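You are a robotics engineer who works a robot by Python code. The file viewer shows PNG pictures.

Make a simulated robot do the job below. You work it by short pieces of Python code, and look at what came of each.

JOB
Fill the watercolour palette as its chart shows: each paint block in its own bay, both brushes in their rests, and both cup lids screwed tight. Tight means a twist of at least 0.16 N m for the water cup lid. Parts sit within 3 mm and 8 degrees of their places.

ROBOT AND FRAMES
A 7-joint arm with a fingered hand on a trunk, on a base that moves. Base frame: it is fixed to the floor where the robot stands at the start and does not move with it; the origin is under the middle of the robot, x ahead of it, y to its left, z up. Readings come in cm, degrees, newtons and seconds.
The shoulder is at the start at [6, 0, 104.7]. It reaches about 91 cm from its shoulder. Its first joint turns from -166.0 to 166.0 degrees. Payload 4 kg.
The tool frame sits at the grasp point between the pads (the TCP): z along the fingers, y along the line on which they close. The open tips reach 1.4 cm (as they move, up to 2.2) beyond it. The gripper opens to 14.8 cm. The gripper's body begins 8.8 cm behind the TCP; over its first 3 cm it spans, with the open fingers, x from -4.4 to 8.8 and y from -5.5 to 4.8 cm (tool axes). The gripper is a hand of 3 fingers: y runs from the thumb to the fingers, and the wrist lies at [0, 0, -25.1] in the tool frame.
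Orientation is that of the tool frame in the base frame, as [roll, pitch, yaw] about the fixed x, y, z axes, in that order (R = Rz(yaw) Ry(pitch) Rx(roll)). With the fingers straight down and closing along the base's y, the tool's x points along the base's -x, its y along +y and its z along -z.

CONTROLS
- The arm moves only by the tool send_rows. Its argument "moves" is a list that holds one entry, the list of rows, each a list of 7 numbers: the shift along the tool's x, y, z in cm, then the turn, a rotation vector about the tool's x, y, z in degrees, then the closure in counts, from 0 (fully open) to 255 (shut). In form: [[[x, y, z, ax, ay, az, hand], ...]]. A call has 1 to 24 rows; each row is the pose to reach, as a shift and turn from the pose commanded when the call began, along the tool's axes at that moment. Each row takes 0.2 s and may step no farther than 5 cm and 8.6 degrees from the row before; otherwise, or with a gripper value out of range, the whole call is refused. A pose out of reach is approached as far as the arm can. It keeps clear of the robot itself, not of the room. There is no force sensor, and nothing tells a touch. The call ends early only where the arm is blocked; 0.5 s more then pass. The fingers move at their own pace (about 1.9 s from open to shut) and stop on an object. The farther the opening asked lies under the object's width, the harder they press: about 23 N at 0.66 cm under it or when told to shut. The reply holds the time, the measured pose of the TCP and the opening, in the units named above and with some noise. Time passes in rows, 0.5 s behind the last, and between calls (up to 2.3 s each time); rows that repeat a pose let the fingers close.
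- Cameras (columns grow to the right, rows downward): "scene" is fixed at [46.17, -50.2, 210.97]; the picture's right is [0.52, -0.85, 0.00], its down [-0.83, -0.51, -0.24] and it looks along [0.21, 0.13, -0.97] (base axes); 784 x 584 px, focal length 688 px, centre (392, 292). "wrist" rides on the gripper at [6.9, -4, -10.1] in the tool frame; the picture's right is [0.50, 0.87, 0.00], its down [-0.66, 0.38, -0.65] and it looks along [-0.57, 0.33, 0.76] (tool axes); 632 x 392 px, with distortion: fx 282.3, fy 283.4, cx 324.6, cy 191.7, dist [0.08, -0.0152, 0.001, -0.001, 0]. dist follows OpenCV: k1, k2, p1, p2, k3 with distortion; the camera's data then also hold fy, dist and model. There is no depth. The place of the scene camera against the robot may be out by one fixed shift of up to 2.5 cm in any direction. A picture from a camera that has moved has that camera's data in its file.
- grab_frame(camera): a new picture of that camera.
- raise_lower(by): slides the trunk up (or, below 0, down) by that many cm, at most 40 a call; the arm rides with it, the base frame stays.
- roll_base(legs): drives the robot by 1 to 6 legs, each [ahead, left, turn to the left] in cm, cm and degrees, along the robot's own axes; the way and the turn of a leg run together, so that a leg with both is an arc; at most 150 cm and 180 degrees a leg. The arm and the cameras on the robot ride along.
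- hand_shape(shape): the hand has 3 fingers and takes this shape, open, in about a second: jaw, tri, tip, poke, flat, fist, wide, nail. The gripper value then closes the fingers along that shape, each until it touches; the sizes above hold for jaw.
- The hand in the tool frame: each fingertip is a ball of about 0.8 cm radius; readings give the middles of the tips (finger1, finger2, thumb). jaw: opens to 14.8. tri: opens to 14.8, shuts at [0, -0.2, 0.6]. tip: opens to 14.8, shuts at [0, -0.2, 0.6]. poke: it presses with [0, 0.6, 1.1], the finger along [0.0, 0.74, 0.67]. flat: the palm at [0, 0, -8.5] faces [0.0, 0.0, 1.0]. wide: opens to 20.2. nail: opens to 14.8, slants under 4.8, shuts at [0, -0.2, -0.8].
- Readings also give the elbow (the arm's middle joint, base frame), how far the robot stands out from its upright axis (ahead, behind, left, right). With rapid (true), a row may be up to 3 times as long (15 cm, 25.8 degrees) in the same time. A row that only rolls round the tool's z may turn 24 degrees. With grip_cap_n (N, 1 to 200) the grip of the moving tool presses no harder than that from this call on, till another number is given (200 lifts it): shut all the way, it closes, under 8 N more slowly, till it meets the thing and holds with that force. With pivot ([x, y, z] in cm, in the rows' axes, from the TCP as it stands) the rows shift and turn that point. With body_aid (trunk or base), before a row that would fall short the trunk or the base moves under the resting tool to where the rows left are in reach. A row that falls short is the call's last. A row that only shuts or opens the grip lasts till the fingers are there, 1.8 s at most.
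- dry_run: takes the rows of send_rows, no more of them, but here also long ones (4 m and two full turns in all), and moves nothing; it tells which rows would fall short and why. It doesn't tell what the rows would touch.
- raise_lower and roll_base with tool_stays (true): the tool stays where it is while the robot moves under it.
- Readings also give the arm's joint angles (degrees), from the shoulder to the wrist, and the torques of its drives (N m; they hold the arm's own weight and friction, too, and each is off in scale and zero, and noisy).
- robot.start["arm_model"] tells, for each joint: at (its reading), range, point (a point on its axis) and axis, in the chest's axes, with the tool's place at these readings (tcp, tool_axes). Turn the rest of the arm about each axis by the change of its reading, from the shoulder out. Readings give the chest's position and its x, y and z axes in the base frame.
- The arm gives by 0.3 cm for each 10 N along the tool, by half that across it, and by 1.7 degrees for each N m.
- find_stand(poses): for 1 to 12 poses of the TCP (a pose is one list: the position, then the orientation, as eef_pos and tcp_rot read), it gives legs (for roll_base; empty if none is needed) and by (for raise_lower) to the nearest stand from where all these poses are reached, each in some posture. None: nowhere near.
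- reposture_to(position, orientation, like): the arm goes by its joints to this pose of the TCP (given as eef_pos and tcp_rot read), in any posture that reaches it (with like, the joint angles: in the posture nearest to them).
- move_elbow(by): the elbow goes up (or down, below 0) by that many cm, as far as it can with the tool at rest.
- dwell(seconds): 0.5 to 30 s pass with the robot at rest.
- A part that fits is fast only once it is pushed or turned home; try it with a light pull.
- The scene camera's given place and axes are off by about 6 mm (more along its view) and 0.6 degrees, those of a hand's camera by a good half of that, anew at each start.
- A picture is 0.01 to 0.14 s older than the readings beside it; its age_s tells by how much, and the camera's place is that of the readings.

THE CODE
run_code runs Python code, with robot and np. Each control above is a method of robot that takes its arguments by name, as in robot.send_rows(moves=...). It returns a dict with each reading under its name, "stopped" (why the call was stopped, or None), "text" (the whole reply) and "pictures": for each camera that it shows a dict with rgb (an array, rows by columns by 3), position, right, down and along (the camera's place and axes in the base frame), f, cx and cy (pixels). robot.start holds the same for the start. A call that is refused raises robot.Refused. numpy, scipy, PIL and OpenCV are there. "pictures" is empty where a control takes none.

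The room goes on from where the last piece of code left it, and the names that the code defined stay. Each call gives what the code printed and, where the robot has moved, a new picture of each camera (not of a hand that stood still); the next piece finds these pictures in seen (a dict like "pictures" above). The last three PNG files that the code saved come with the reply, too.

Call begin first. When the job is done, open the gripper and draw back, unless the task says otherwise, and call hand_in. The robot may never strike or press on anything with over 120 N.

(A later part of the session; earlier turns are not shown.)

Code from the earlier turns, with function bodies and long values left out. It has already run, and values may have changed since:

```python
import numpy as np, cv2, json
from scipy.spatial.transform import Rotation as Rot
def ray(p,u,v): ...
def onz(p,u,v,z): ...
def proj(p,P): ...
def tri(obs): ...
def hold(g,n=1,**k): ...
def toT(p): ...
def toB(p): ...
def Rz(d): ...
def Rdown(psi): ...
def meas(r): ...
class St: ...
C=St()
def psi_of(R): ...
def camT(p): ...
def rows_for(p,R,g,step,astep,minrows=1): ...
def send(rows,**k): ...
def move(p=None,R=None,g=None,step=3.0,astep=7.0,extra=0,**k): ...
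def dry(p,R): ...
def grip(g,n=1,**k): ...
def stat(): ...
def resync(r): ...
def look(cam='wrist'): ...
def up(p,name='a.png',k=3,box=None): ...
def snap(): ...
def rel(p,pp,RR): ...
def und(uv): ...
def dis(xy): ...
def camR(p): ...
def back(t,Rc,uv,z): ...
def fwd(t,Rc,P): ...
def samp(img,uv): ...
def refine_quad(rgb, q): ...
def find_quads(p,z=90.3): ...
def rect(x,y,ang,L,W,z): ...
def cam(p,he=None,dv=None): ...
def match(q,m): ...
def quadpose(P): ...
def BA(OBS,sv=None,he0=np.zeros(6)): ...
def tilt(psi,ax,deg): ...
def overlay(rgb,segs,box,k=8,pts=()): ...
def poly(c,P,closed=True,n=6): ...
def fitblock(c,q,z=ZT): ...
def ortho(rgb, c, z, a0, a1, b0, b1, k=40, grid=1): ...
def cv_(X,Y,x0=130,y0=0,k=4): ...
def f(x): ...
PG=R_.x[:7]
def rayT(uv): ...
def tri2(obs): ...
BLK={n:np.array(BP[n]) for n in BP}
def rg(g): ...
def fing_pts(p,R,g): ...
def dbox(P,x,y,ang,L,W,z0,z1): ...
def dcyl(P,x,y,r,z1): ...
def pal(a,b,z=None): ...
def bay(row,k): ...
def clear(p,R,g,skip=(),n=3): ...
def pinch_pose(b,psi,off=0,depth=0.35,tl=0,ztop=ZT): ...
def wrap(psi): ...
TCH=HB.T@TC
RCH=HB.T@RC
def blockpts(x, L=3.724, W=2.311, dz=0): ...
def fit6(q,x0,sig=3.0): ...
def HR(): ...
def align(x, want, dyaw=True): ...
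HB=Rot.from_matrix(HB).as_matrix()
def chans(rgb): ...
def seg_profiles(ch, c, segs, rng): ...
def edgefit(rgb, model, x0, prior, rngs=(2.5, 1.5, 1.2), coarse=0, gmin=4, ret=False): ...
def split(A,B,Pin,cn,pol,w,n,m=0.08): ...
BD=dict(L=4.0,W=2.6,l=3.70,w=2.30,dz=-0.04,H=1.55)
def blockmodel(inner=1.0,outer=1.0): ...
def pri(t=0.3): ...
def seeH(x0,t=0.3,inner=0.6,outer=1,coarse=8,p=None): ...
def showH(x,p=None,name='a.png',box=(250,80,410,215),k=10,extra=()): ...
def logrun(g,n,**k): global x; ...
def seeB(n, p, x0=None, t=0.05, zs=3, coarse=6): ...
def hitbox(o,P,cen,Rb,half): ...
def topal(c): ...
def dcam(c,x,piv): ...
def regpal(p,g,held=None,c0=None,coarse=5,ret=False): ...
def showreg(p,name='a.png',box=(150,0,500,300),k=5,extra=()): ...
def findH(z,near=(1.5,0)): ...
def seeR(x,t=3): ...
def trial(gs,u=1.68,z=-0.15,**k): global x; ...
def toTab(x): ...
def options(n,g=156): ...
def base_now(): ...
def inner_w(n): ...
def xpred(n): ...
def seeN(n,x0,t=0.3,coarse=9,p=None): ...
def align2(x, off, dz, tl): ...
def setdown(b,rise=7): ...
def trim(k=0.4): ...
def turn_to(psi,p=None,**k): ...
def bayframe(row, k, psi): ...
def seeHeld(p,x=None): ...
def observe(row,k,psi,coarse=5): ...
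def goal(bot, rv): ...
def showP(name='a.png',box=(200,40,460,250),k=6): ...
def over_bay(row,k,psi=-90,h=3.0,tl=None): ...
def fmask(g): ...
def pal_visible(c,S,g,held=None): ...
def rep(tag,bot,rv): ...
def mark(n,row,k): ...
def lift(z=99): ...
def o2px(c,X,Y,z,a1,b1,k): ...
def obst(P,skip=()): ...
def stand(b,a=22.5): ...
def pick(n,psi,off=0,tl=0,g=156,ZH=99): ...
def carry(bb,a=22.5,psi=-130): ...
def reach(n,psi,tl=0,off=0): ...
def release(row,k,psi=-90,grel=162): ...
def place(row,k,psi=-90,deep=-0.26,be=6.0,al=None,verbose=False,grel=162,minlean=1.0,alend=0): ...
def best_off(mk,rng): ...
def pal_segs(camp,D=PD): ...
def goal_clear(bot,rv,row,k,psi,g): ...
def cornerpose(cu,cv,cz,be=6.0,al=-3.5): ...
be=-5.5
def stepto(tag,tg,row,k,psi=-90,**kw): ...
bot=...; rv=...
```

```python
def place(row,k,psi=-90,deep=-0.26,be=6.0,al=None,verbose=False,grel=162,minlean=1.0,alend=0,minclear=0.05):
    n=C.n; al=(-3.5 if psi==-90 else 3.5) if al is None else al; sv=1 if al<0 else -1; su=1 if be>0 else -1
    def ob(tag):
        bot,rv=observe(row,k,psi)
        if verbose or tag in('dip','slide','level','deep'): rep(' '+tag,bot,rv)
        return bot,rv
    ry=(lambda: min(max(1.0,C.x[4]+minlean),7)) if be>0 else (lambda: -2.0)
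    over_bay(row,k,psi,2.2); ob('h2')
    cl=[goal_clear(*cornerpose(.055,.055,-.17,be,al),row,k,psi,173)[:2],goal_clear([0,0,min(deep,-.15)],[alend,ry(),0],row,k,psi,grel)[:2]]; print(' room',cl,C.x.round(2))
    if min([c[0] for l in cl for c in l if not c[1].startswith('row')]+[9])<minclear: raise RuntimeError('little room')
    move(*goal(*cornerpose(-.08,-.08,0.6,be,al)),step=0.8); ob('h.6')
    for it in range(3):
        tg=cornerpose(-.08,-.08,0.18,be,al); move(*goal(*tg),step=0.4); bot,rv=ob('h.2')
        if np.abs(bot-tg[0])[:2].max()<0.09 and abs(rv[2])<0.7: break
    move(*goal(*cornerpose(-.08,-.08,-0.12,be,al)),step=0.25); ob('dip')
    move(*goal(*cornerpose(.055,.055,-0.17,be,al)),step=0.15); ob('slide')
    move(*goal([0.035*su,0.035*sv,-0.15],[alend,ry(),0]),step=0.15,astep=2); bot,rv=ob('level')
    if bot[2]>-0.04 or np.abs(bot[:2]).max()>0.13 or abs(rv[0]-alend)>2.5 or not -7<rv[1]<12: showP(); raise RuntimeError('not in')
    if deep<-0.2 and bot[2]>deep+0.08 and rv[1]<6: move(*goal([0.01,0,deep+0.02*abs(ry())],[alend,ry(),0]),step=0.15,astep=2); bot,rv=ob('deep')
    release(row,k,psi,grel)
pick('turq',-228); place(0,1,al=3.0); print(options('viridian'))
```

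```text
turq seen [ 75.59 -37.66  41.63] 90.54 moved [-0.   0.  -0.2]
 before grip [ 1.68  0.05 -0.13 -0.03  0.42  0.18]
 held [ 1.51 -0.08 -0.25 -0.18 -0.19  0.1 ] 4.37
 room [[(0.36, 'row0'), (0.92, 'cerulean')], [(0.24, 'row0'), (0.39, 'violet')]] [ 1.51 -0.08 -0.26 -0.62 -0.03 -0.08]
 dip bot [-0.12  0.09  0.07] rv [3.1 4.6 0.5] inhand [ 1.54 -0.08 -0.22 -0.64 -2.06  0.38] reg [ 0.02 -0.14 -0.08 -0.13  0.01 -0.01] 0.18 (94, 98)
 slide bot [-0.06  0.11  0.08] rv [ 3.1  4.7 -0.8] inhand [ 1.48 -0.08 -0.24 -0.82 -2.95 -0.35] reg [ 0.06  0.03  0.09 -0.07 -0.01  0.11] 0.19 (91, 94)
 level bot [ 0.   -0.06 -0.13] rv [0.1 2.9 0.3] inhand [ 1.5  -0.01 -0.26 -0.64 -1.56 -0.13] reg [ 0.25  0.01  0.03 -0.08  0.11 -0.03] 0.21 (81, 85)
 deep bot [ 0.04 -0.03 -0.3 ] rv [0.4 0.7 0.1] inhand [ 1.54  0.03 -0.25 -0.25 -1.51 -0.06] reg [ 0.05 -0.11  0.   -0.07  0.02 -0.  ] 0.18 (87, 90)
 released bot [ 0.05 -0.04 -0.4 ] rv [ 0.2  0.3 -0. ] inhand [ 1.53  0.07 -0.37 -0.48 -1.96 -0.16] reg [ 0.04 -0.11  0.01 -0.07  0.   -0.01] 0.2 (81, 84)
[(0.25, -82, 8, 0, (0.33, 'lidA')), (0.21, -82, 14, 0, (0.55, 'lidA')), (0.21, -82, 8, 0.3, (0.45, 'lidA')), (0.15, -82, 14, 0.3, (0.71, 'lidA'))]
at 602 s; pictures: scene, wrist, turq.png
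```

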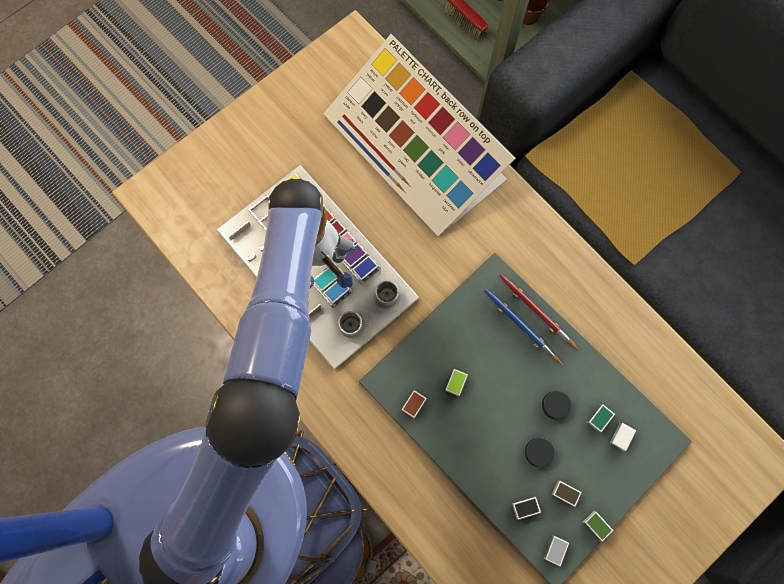

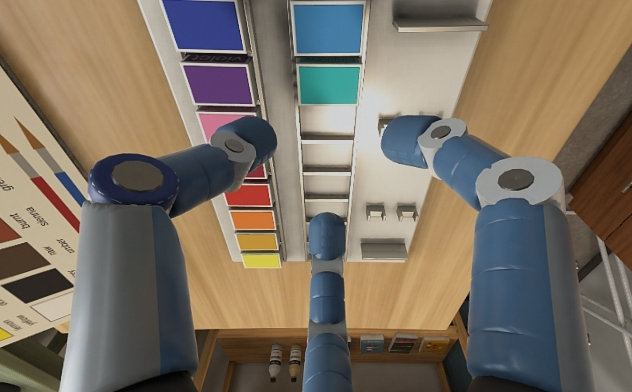

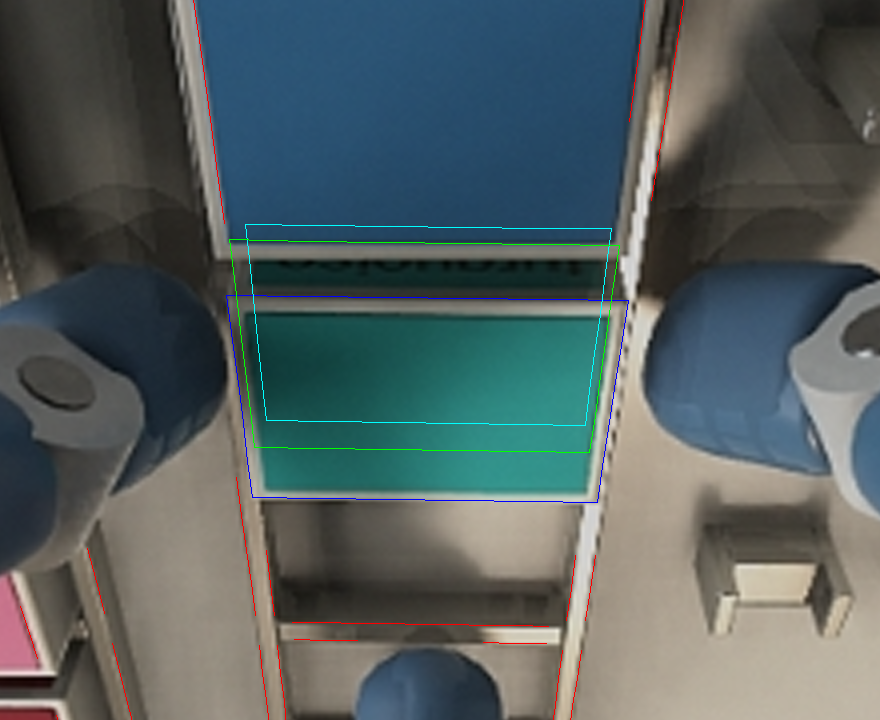

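```python
carry(-56,23.0,-120)
assert reach('viridian',-82,8,0.2)
pick('viridian',-82,off=0.2,tl=8); carry(-18); place(0,2,deep=-0.15,alend=-1.0); stat()
```

```text
base [ 23.2 -55.5] 0.3
viridian every row is in reach
viridian seen [ 91.29 -51.08   8.4 ] 90.62 moved [-0.2 -0.  -0.1]
 before grip [ 1.33  0.06 -0.29  0.12 -7.64 -0.27]
 held [ 1.24 -0.07 -0.4  -0.01 -9.05  0.94] 4.5
base [ 22.5 -16.4] -0.6
 room [[(0.24, 'pink'), (0.26, 'violet')], [(0.25, 'pink'), (0.28, 'crad66.67,3.2')]] [  1.31  -0.08  -0.37   0.75 -10.42   0.47]
 dip bot [-0.3   0.02  0.1 ] rv [-3.8  5.7  0.3] inhand [  1.22  -0.08  -0.42   0.37 -15.12   0.46] reg [ 0.08  0.09 -0.02 -0.26  0.11  0.05] 0.32 (59, 78)
 slide bot [-0.01 -0.02  0.1 ] rv [-2.4  7.9  0.2] inhand [  1.05  -0.09  -0.45   1.17 -13.59   0.92] reg [ 0.09 -0.06  0.01  0.04 -0.01  0.22] 0.13 (63, 78)
 level bot [0.03 0.06 0.02] rv [-1.1  3.7 -0.1] inhand [  1.06  -0.12  -0.43   0.97 -10.96   0.7 ] reg [ 0.04 -0.07  0.   -0.03  0.01  0.08] 0.2 (81, 86)
Traceback (most recent call last):
  File "code62", line 4, in <module>
    pick('viridian',-82,off=0.2,tl=8); carry(-18); place(0,2,deep=-0.15,alend=-1.0); stat()
                                                   ~~~~~^^^^^^^^^^^^^^^^^^^^^^^^^^^
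  File "code61", line 19, in place
    if bot[2]>-0.04 or np.abs(bot[:2]).max()>0.13 or abs(rv[0]-alend)>2.5 or not -7<rv[1]<12: showP(); raise RuntimeError('not in')
                                                                                                       ^^^^^^^^^^^^^^^^^^^^^^^^^^^^
RuntimeError: not in
at 632 s; pictures: scene, wrist, a.png
```

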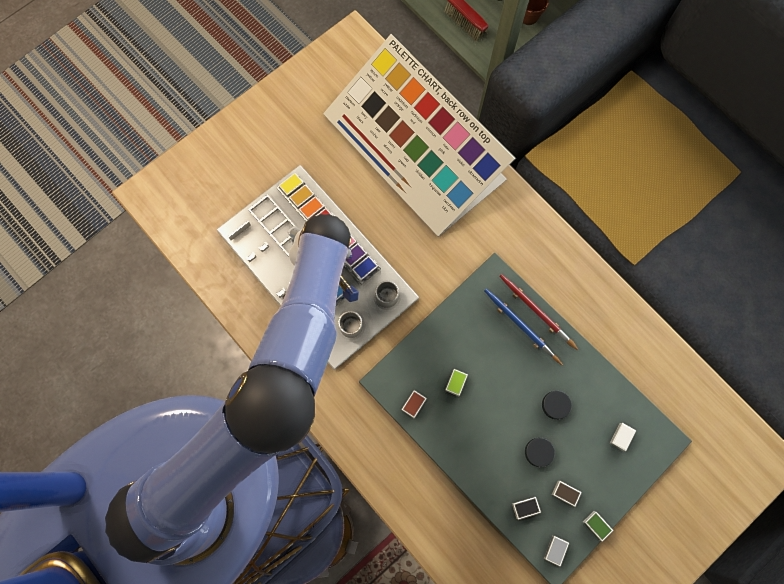

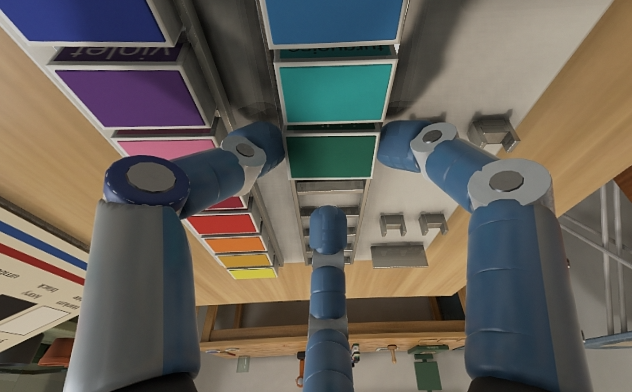

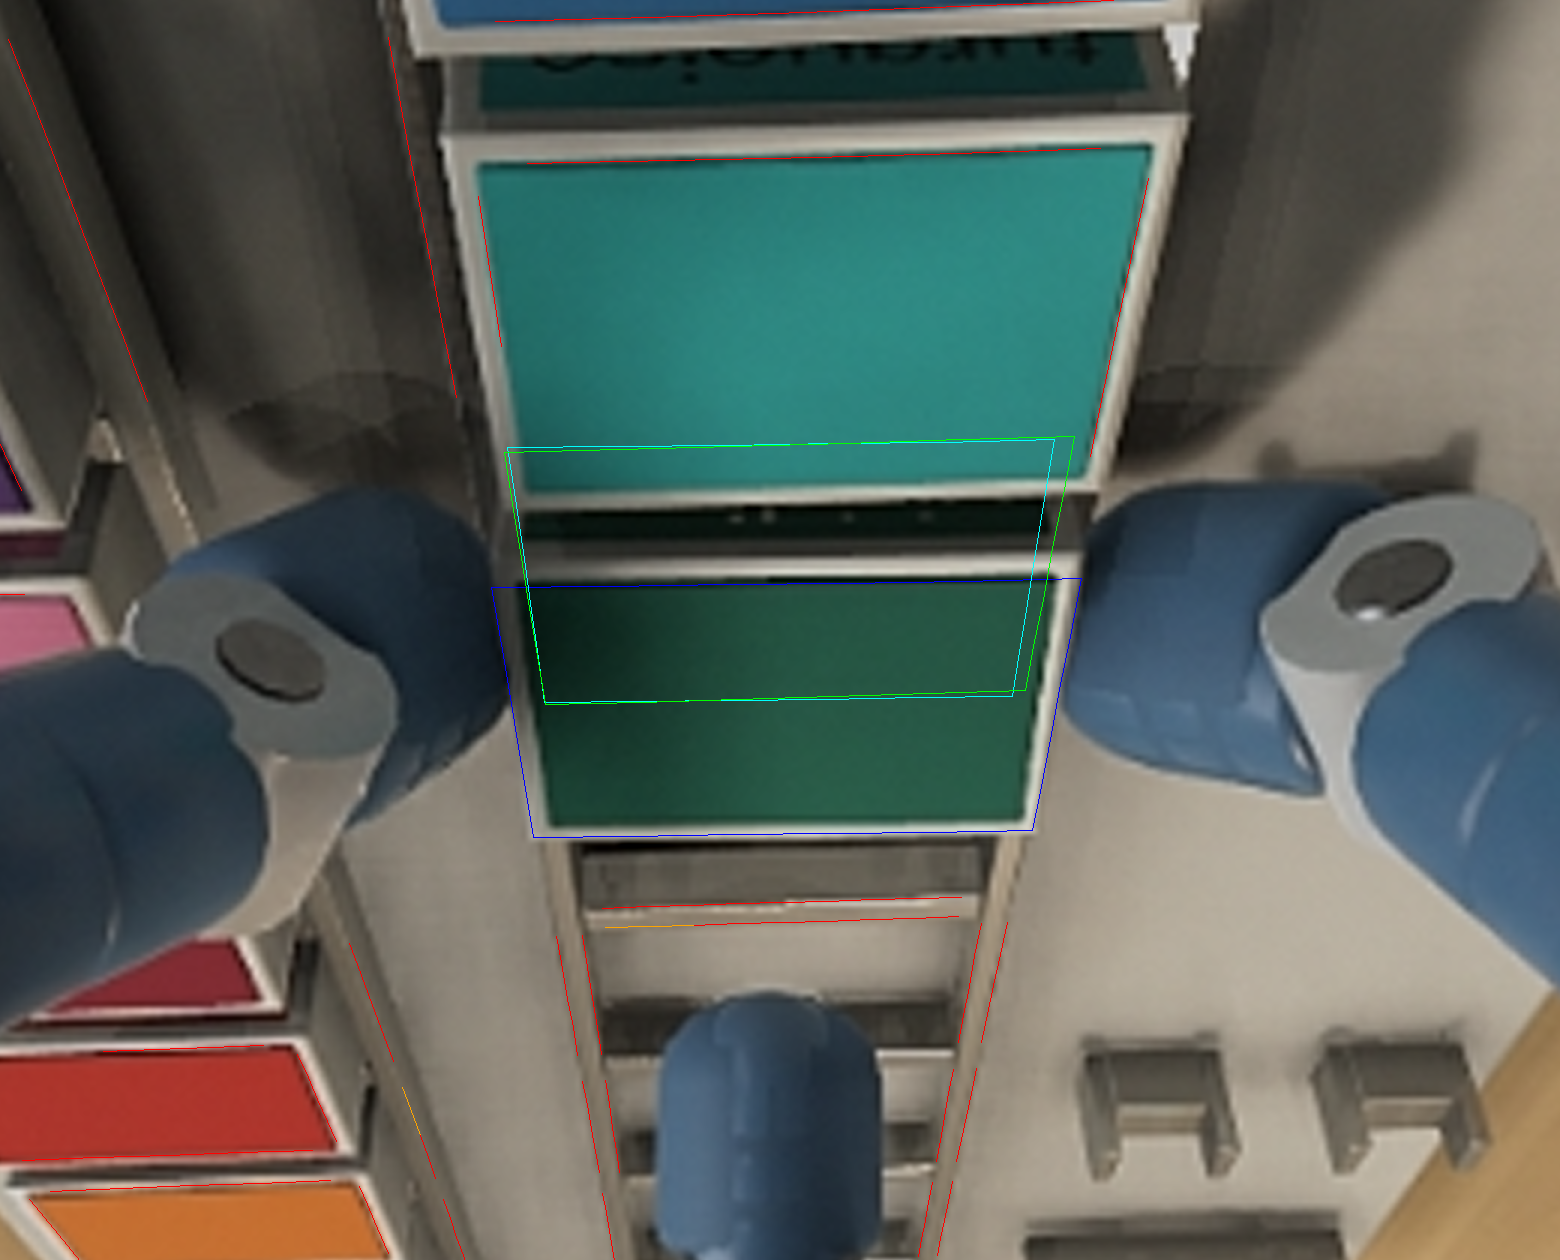

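```python
def heldmodel(n):
    def model(xx):
        segs=[]
        P=blockpts(xx,BD['L'],BD['W'],BD['dz']); cc=P.mean(0); wo=1.0 if n=='white' else 0.5
        for i in range(4): segs+=split(P[i],P[(i+1)%4],cc,'y',-1,wo*(0.6 if i==3 else 1),4)
        if n!='white':
            P=blockpts(xx,BD['l'],BD['w'],0); cc=P.mean(0)
            for i in range(4): segs+=split(P[i],P[(i+1)%4],cc,'m',1,(0.7 if i==3 else 1),4)
        return (TCH,RCH),segs
    return model
def seeHeld(p,x=None):
    x=C.x if x is None else x; n=C.n; best=None; mdl=heldmodel(n)
    for dr,dy in[(0,0),(5,0),(-5,0),(10,0),(-10,0),(0,3),(0,-3),(15,0),(-15,0)]:
        xx=np.array(x,float); xx[4]+=dr; xx[5]+=dy
        o=edgefit(p['rgb'],mdl,xx,np.array([1,1,0.5,2,6,5.]),coarse=5,ret=True)
        if o is None: continue
        good=np.sum(np.abs(o[1])<0.7)/(16 if n=='white' else 32)
        if best is None or good>best[1]: best=(o[0],good)
        if good>0.87: break
    if best is None or best[1]<0.65: raise RuntimeError('held block not seen well %s'%(best,))
    C.good=best[1]; return best[0]
bot,rv=observe(0,2,-90); rep('now',bot,rv); print(C.good); showP()
```

```text
now bot [0.01 0.05 0.04] rv [-1.5  9.9  0.2] inhand [ 1.21 -0.12 -0.39  0.47 -4.81  1.02] reg [ 0.04 -0.07  0.   -0.02 -0.    0.08] 0.19 (81, 86)
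0.90625
at 632 s; pictures: a.png
```

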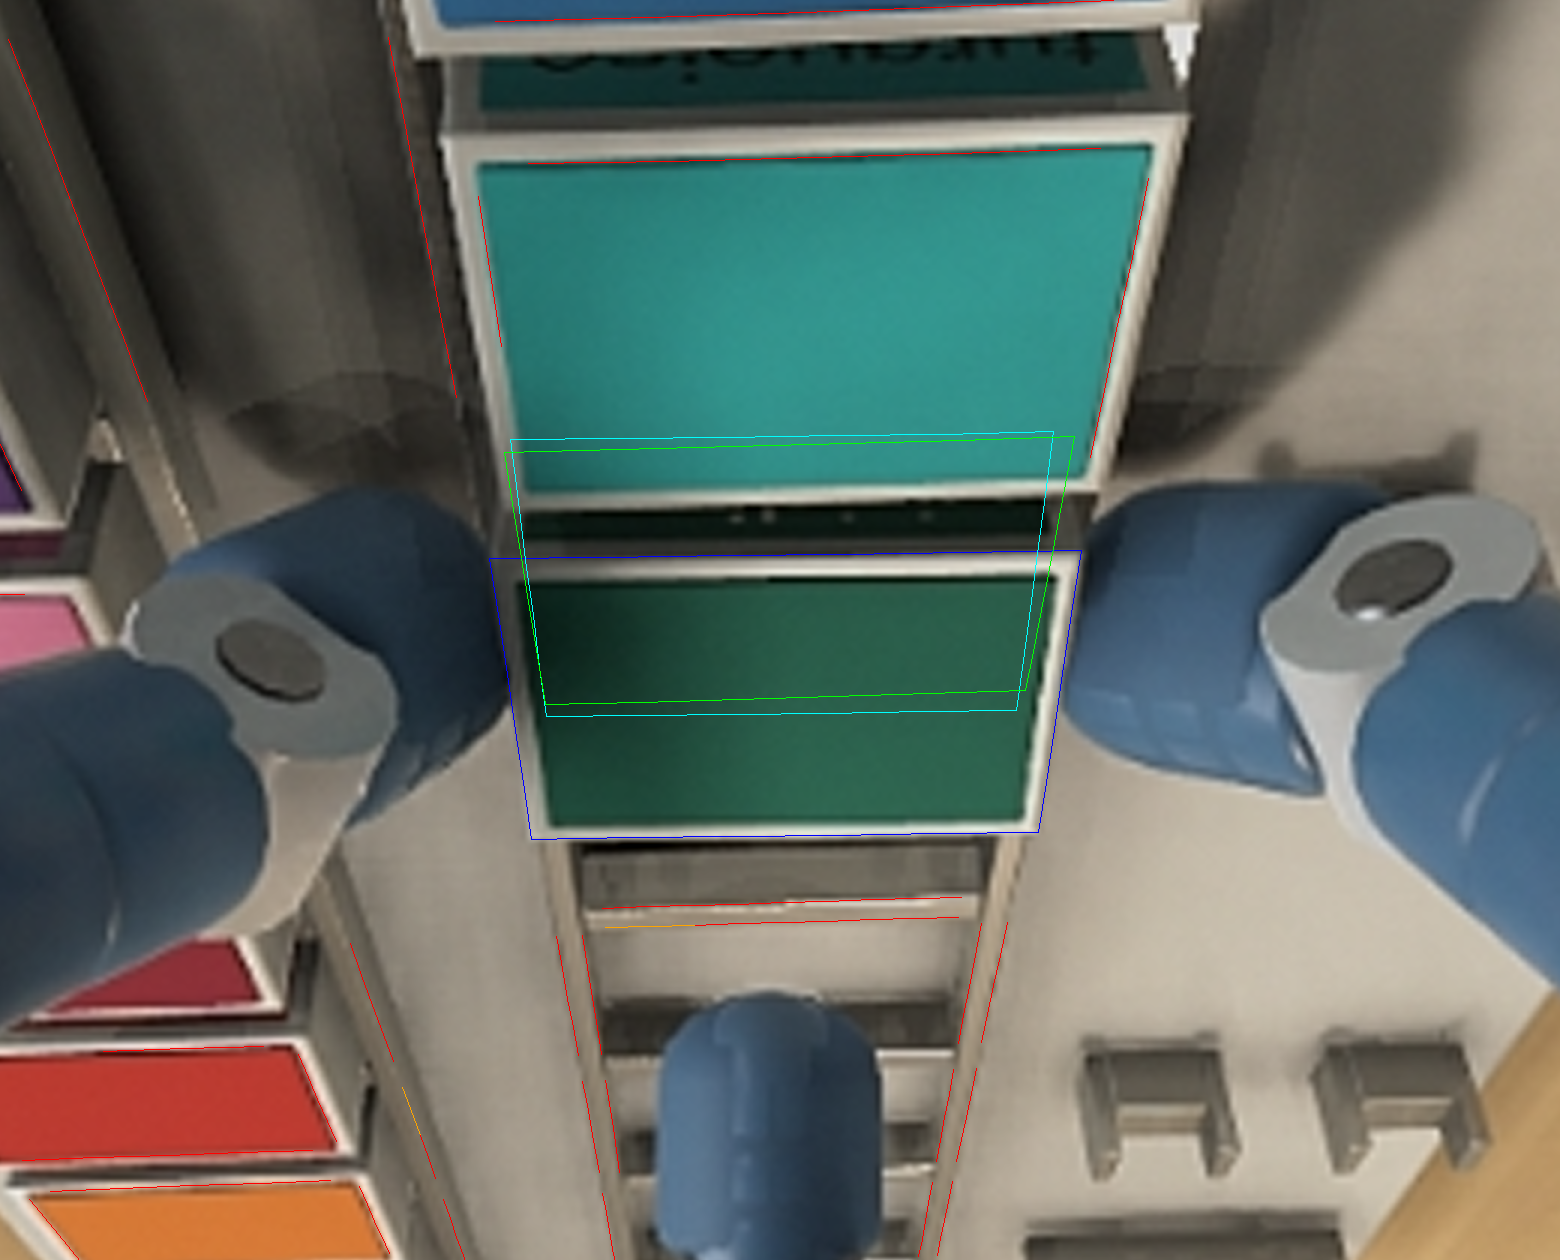

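```python
bot,rv=stepto('level',([0.02,0.02,-0.17],[-1,2,0]),0,2,step=0.15,astep=2)
if bot[2]<-0.06 and np.abs(bot[:2]).max()<0.1: release(0,2)
else: showP()
```

```text
level bot [ 0.    0.05 -0.22] rv [-1.3  2.2  0. ] inhand [ 1.21 -0.12 -0.39  0.43 -4.57  1.26] reg [ 0.1   0.03  0.01 -0.05 -0.   -0.01] 0.24 (89, 91)
 released bot [ 0.04  0.06 -0.39] rv [ 0.4  0.3 -0.3] inhand [ 1.21 -0.16 -0.58  2.07 -6.38  1.  ] reg [ 0.11  0.02  0.01 -0.11 -0.05 -0.05] 0.25 (78, 80)
at 636 s; pictures: scene, wrist, viridian.png
```

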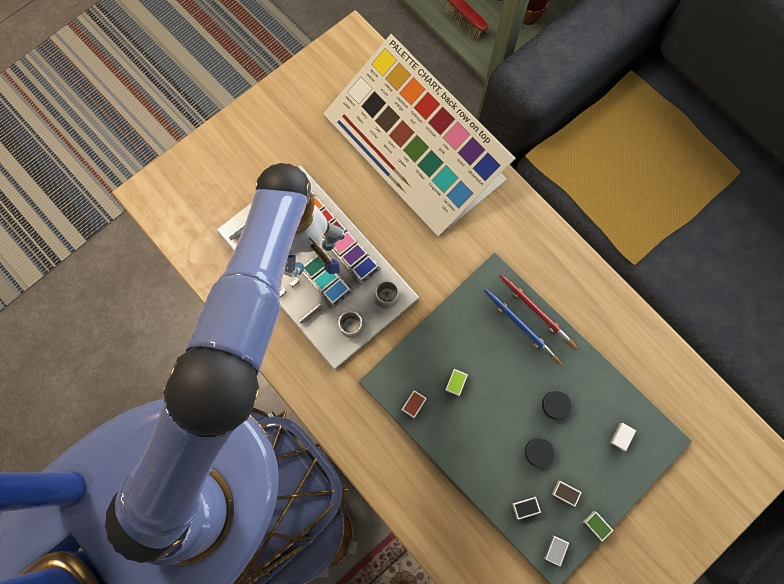

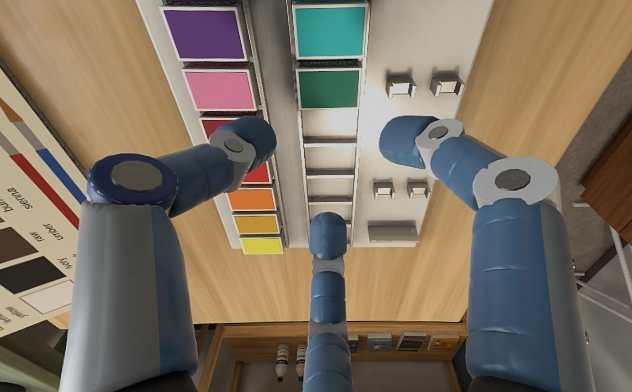

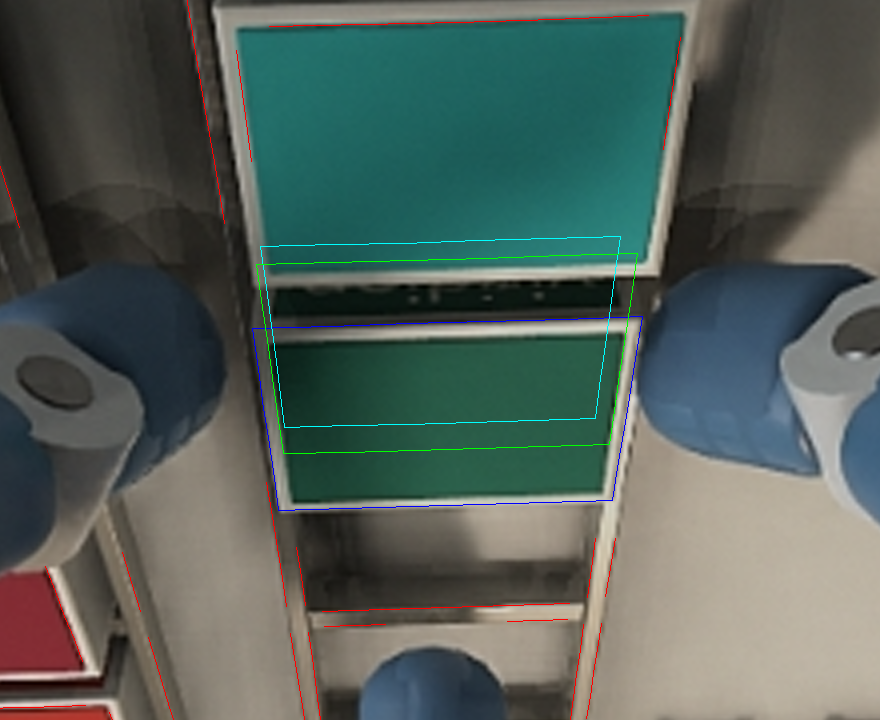

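```python
carry(-45,22.5,-220); turn_to(-290,[72,-60,99]); p=look(); c=cam(p)
for d in find_quads(p):
    b,e=fitblock(c,d['q']); n=min(BLK,key=lambda n:np.linalg.norm(BLK[n][:2]-b[:2])); print(n,b.round(2),(b-BLK[n]).round(1),round(e,2))
    if n=='grey' and e<0.4: BLK['grey']=b
print(BLK['grey'],options('sap'))
```

```text
base [ 22.9 -43.6] -0.6
grey [ 70.24 -61.56  24.08] [-0.1 -0.   2.1] 0.19
[ 70.24442306 -61.5592881   24.08027768] [(0.35, -360, 0, 0, (0.39, 'grey')), (0.29, -360, 0, 0.3, (0.5, 'grey')), (0.27, -360, 8, 0, (0.6, 'umber')), (0.23, -180, 0, 0, (0.23, 'umber'))]
at 645 s; pictures: scene, wrist
```

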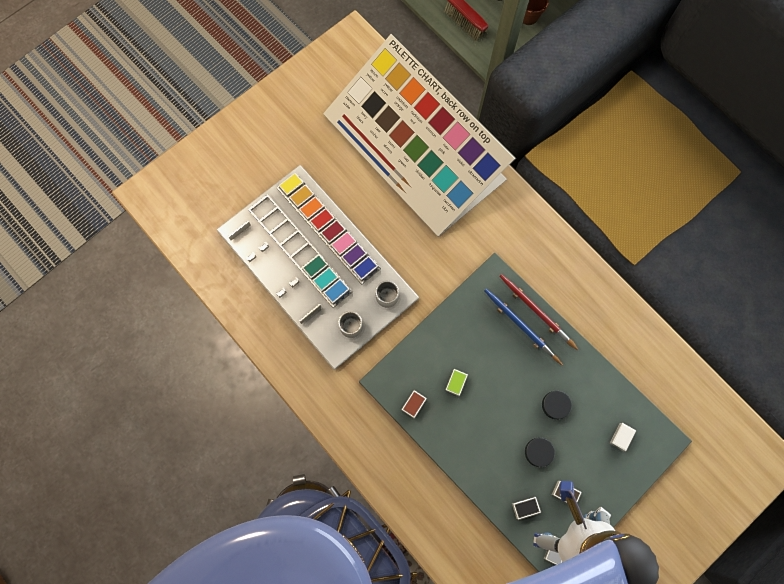

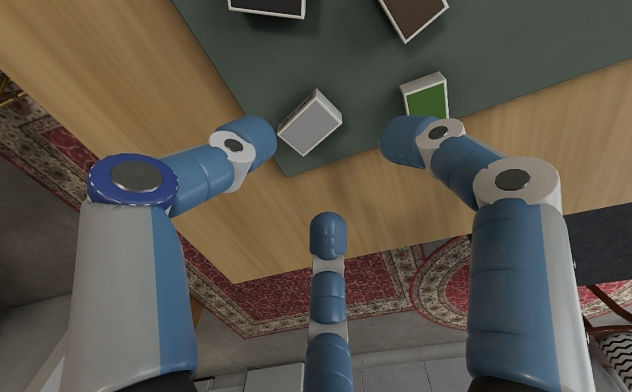

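```python
assert reach('sap',-360)
pick('sap',-360); carry(-22,psi=-200); place(0,3,al=3.0)
print(options('sienna')[:4])
pick('sienna',-254); place(0,4,al=3.0); stat()
```

```text
sap every row is in reach
sap seen [ 78.25 -63.32 -89.68] 90.69 moved [-0.1 -0.   0. ]
 before grip [ 1.65 -0.08 -0.25 -0.02  0.31 -0.07]
 held [ 1.57 -0.07 -0.29  0.55  2.53 -1.08] 4.44
base [ 22.4 -22.8] -0.6
 room [[(0.48, 'row0'), (0.93, 'viridian')], [(0.31, 'row0'), (0.39, 'crimson')]] [ 1.55 -0.06 -0.33  0.35  2.09 -0.9 ]
 dip bot [-0.05  0.14  0.09] rv [ 3.   1.6 -0.3] inhand [ 1.45 -0.07 -0.34  0.35 -6.06 -0.79] reg [-0.09  0.08 -0.05 -0.09  0.08  0.06] 0.17 (89, 93)
 slide bot [ 0.05 -0.04  0.18] rv [ 3.5 11.8  0.1] inhand [ 1.47  0.03 -0.36  0.97 -0.3  -0.68] reg [ 0.03 -0.07 -0.02 -0.04  0.1   0.07] 0.26 (77, 84)
 level bot [ 0.02 -0.04 -0.16] rv [-0.7  6.   0.1] inhand [ 1.49 -0.04 -0.38  0.45  4.96 -0.88] reg [ 0.14 -0.04  0.05  0.    0.35  0.07] 0.22 (73, 77)
 released bot [ 0.05  0.   -0.39] rv [-0.1  0.5 -0.2] inhand [ 1.41 -0.03 -0.62  0.72 -0.57 -1.13] reg [ 0.13 -0.04  0.03  0.    0.11  0.05] 0.26 (68, 75)
[(0.35, -74, 0, 0, (1.7, 'lime')), (0.35, -254, 0, 0, (3.19, 'lime')), (0.29, -74, 0, 0.3, (1.45, 'lime')), (0.29, -74, 0, -0.3, (1.96, 'lime'))]
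sienna seen [ 68.44 -28.05  15.81] 90.64 moved [ 0.2 -0.1  0.2]
 before grip [ 1.63 -0.03 -0.23 -0.07  0.17 -0.07]
 held [ 1.48 -0.03 -0.36 -0.16 -0.66 -0.6 ] 4.45
 room [[(0.49, 'row0'), (0.94, 'sap')], [(0.32, 'row0'), (0.43, 'red')]] [ 1.56 -0.04 -0.35  0.03  3.55 -1.01]
 dip bot [-0.05  0.01  0.1 ] rv [3.  5.8 0.2] inhand [ 1.47 -0.05 -0.37  0.28 -2.17 -1.06] reg [-0.03  0.03  0.1  -0.06 -0.   -0.01] 0.21 (62, 67)
 slide bot [ 0.02 -0.04  0.05] rv [2.9 7.2 0.3] inhand [ 1.47 -0.01 -0.36  0.24 -0.74 -1.  ] reg [ 0.09 -0.05  0.02 -0.07  0.05  0.03] 0.24 (62, 66)
 level bot [-0.01  0.03 -0.08] rv [-0.1  0.6 -0.4] inhand [ 1.47 -0.04 -0.37  0.27 -1.6  -1.18] reg [ 0.01  0.    0.08 -0.03  0.08  0.02] 0.22 (64, 68)
 deep bot [ 0.03 -0.03 -0.32] rv [ 0.4  1.1 -0.1] inhand [ 1.46 -0.04 -0.38  0.41 -1.32 -1.33] reg [ 0.06  0.02 -0.1  -0.14 -0.01 -0.09] 0.26 (58, 63)
 released bot [ 0.03 -0.   -0.39] rv [0.2 0.5 0. ] inhand [ 1.45 -0.03 -0.49  0.19 -2.08 -1.21] reg [ 0.06  0.02 -0.11 -0.09 -0.03 -0.1 ] 0.22 (62, 67)
t 705.3 cmd [71.21 10.42 99.13] -89.1 meas [71.2  10.47 99.32] -89.0 zaxis [-0.004  0.    -1.   ] open 5.18 q [-16.4, 43.7, 36.3, 77.7, -26.3, 67.2, -96.1]
at 705 s; pictures: scene, wrist, sap.png, sienna.png
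```

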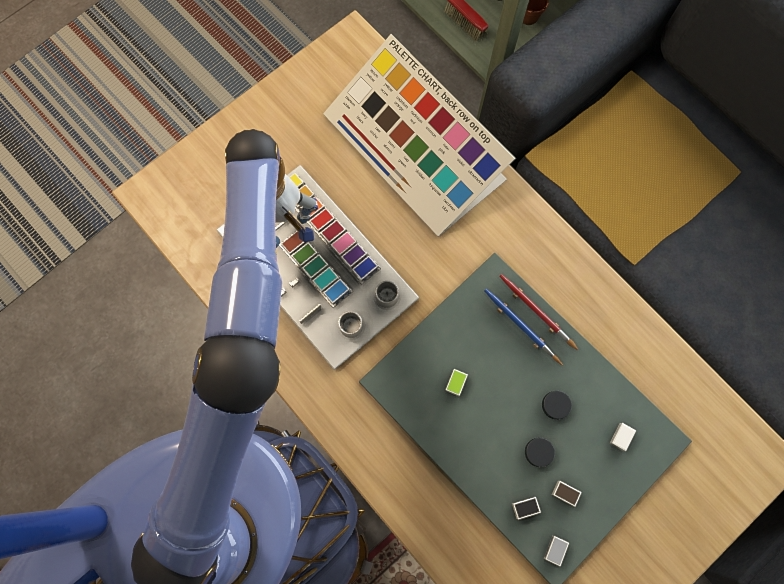

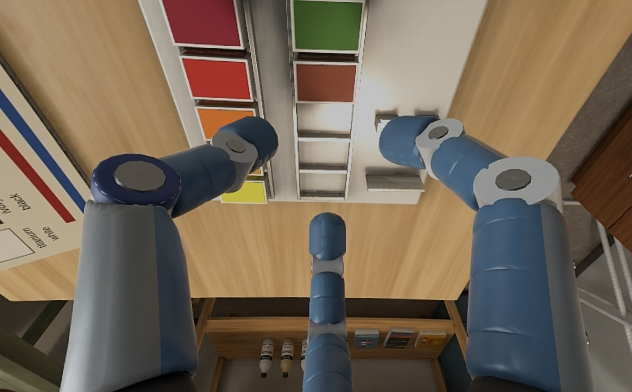

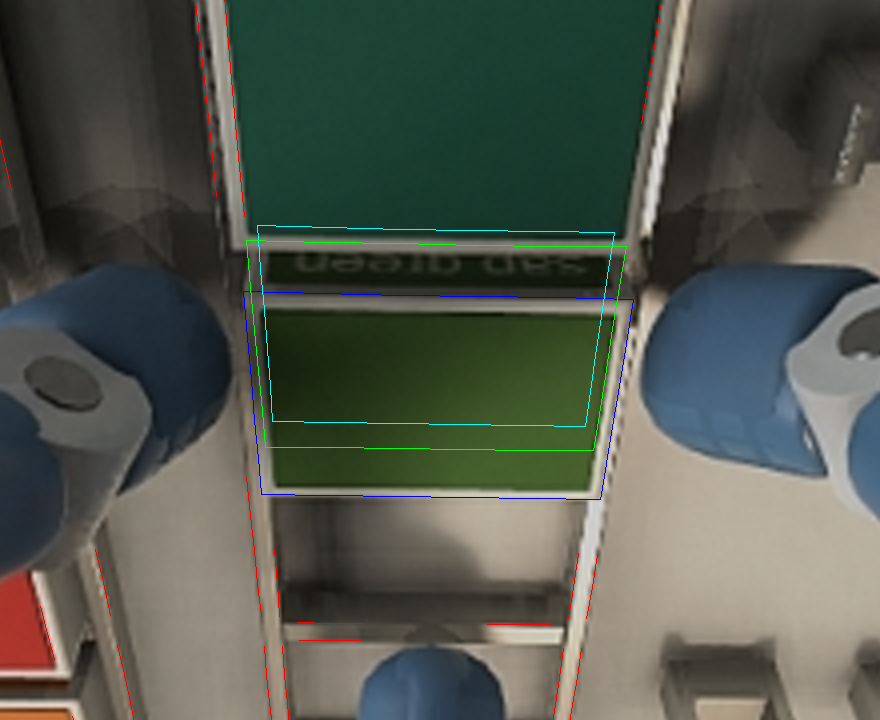

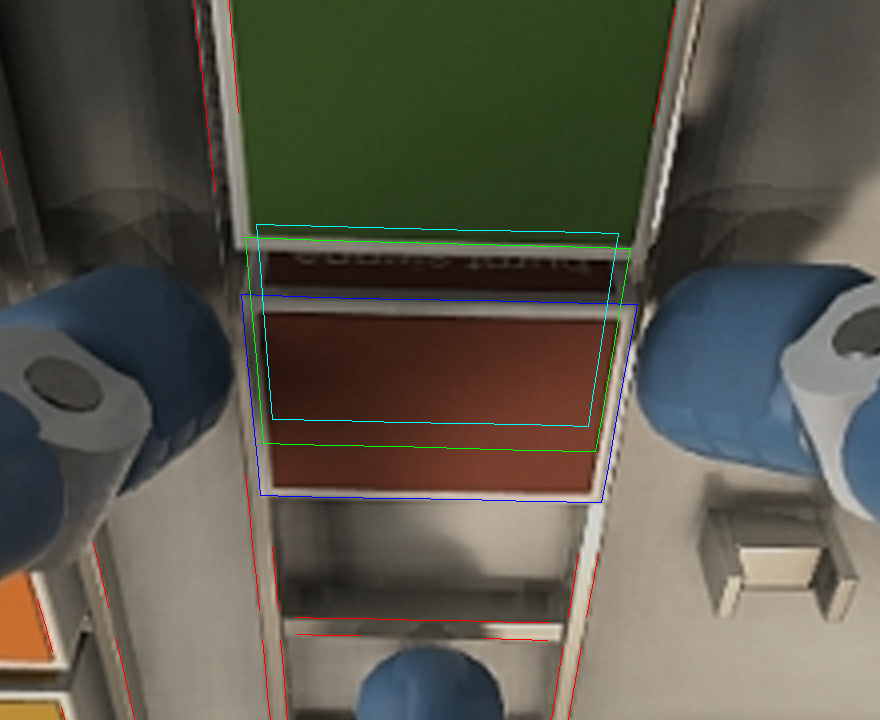

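```python
turn_to(-150,[72,-30,100],step=4)
assert reach('umber',-159)
pick('umber',-159); place(0,5,deep=-0.15,alend=-1.5,minclear=0.0)
turn_to(-150,[70,-30,100],step=4); print(options('black')[:2])
assert reach('black',-115)
pick('black',-115); place(0,6); stat()
```

```text
umber every row is in reach
umber seen [ 77.97 -56.04 -69.47] 90.61 moved [-0.   0.  -0.4]
 before grip [ 1.71 -0.03 -0.24 -0.1   0.09 -0.16]
 held [ 1.65 -0.01 -0.42 -0.19  4.09 -1.6 ] 4.5
 room [[(0.59, 'row0'), (0.63, 'orange')], [(0.2, 'crad66.67,12.1'), (0.5, 'row0')]] [ 1.65  0.01 -0.42 -0.57  5.28 -1.21]
 dip bot [-0.17 -0.08  0.25] rv [-3.9 13.   0.1] inhand [ 1.56  0.01 -0.44 -0.57 -0.07 -1.21] reg [ 0.15 -0.1  -0.02 -0.18  0.14 -0.1 ] 0.21 (49, 55)
 slide bot [-0.    0.06  0.11] rv [-2.6 11.2 -0.5] inhand [ 1.54 -0.02 -0.45  0.14  5.32 -1.35] reg [ 0.02 -0.05  0.07 -0.1   0.08 -0.13] 0.17 (53, 56)
 level bot [ 0.01  0.05 -0.13] rv [-1.6  6.7 -0.1] inhand [ 1.53 -0.03 -0.45  0.11  5.46 -1.35] reg [ 0.04  0.04  0.05 -0.12  0.06 -0.1 ] 0.22 (49, 52)
 released bot [ 0.02  0.05 -0.39] rv [-0.1  0.3 -0.2] inhand [ 1.38 -0.06 -0.71  1.59 -0.92 -1.55] reg [ 0.04  0.04  0.04 -0.15  0.12 -0.09] 0.24 (50, 52)
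[(0.35, -115, 0, 0, (2.2, 'lidB')), (0.35, -295, 0, 0, (0.94, 'grey'))]
black every row is in reach
black seen [ 71.14 -53.13 -24.9 ] 90.57 moved [-0.1  0.1  0.2]
 before grip [ 1.59 -0.09 -0.23  0.08  0.05 -0.16]
 held [ 1.37  0.   -0.27  0.1  -2.42 -1.65] 4.67
 room [[(0.41, 'row0'), (0.43, 'ochre')], [(0.26, 'row0'), (0.4, 'ochre')]] [ 1.52  0.   -0.28  0.41  1.91 -0.11]
 dip bot [-0.   -0.03  0.22] rv [-3.1  6.  -0.3] inhand [ 1.37 -0.01 -0.31  0.65 -3.65 -1.32] reg [ 0.06 -0.07 -0.05 -0.2  -0.01 -0.26] 0.19 (39, 44)
 slide bot [-0.01  0.03  0.02] rv [-4.6  7.4  0.4] inhand [ 1.38  0.03 -0.29 -0.52 -2.4  -1.29] reg [-0.01 -0.08 -0.05 -0.23 -0.   -0.29] 0.12 (38, 44)
 level bot [ 0.    0.05 -0.15] rv [-0.3  6.   0.1] inhand [ 1.42 -0.01 -0.29 -0.4   2.65 -1.16] reg [ 0.09 -0.07 -0.05 -0.32 -0.01 -0.2 ] 0.23 (37, 40)
 released bot [ 0.03  0.05 -0.42] rv [ 0.3  0.1 -0.1] inhand [ 1.27 -0.01 -0.59  0.15 -3.24 -1.46] reg [ 0.1  -0.08 -0.04 -0.34  0.04 -0.19] 0.25 (40, 45)
t 760.7 cmd [71.28 16.5  99.04] -88.8 meas [71.28 16.81 99.11] -88.8 zaxis [-0.001  0.006 -1.   ] open 5.32 q [-26.2, 50.6, 33.3, 64.0, -26.2, 72.1, -94.3]
at 761 s; pictures: scene, wrist, umber.png, black.png
```

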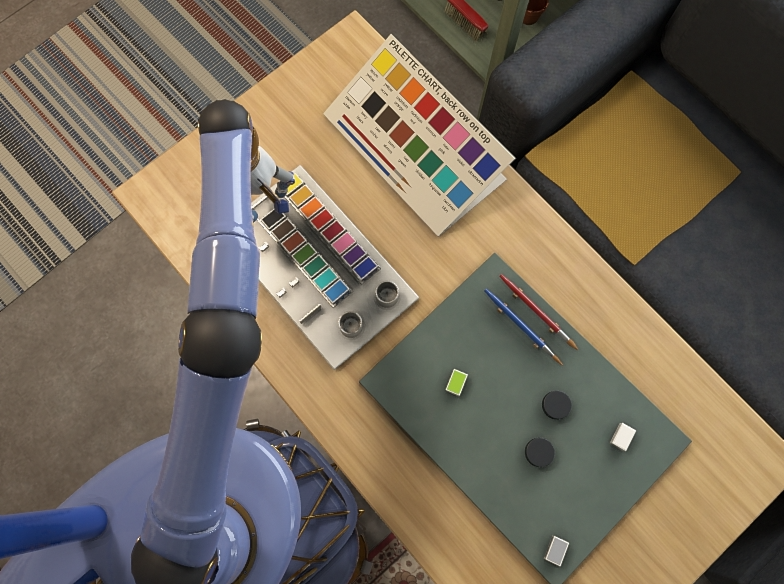

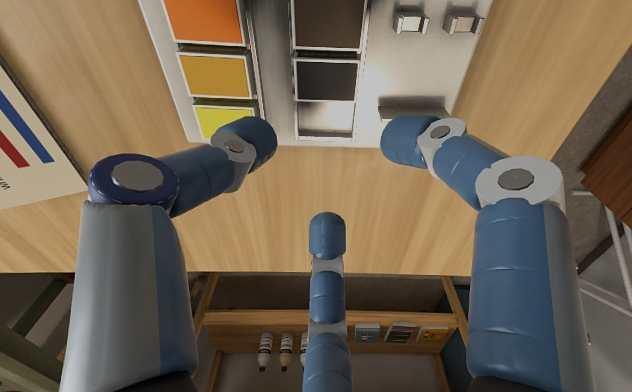

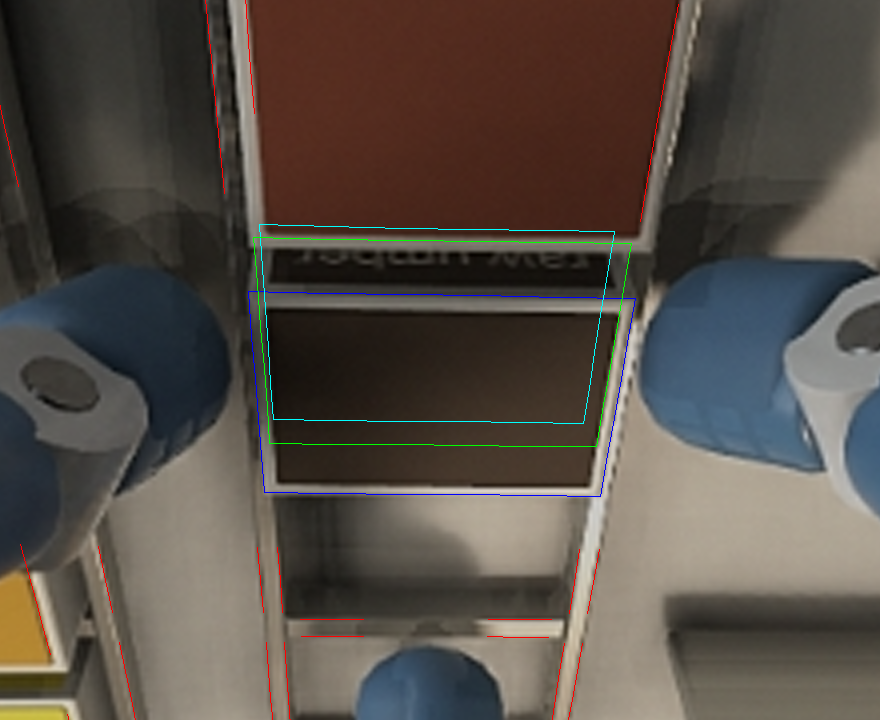

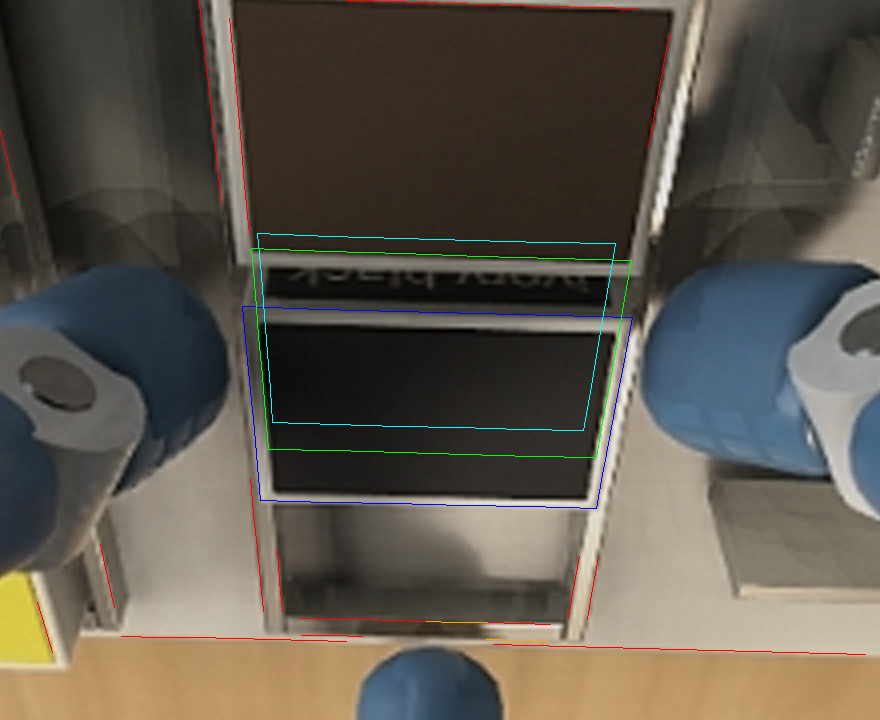

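```python
C.tt=0
def turn_to(psi,p=None,**k):
    cur=wrap(psi_of(C.R))
    if C.r['joint angles'][6]<-60 and cur<-330: cur+=360
    if C.r['joint angles'][6]>60 and cur>-130: cur-=360
    p0=C.p.copy(); p=p0 if p is None else np.asarray(p,float)
    n=int(np.ceil(abs(psi-cur)/150)) or 1
    for i in range(1,n+1): move(p0+(p-p0)*i/n,tilt(cur+(psi-cur)*i/n,[0,1,0],C.tt),astep=8.4,**k); trim()
carry(-54,23.0,-200)
assert reach('white',-252.5,11,0.25)
pick('white',-252.5,off=0.25,tl=11); showH(C.x,name='b.png',k=6)
C.tt=12; carry(-5,psi=-270); C.x=seeHeld(look()); print(C.x.round(2),C.good)
over_bay(0,7,-270,2.6,tl=15); C.tt=0; bot,rv=observe(0,7,-270); rep('h2',bot,rv); print(C.good)
print(goal_clear(*cornerpose(.055,.055,-.17,5,3.5),0,7,-270,173),goal_clear([0,0,-.15],[1,max(1,C.x[4]+15),0],0,7,-270,162)); showP()
```

```text
base [ 23.  -54.1] -0.3
white every row is in reach
white seen [ 91.95 -55.7   17.93] 90.79 moved [-0.3  0.1  0.4]
 before grip [  1.38   0.03  -0.22  -0.04 -10.73   0.33]
 held [  1.24  -0.08  -0.38   1.05 -12.9   -0.22] 4.5
base [22.7 -5.4] -0.4
[  1.28  -0.08  -0.36   0.82 -15.06  -0.01] 1.0
h2 bot [ 0.17 -0.01  2.4 ] rv [ 0.5 -0.7  1.2] inhand [  1.24  -0.09  -0.43   0.33 -15.73   1.08] reg [-0.06  0.09  0.01 -0.21  0.08 -0.06] 0.15 (53, 62)
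1.0
[(0.35, 'lemon'), (0.45, 'row0'), (0.88, 'stop1')] [(0.36, 'lemon'), (0.4, 'row0'), (0.63, 'stop1')]
at 787 s; pictures: scene, wrist, b.png, a.png
```

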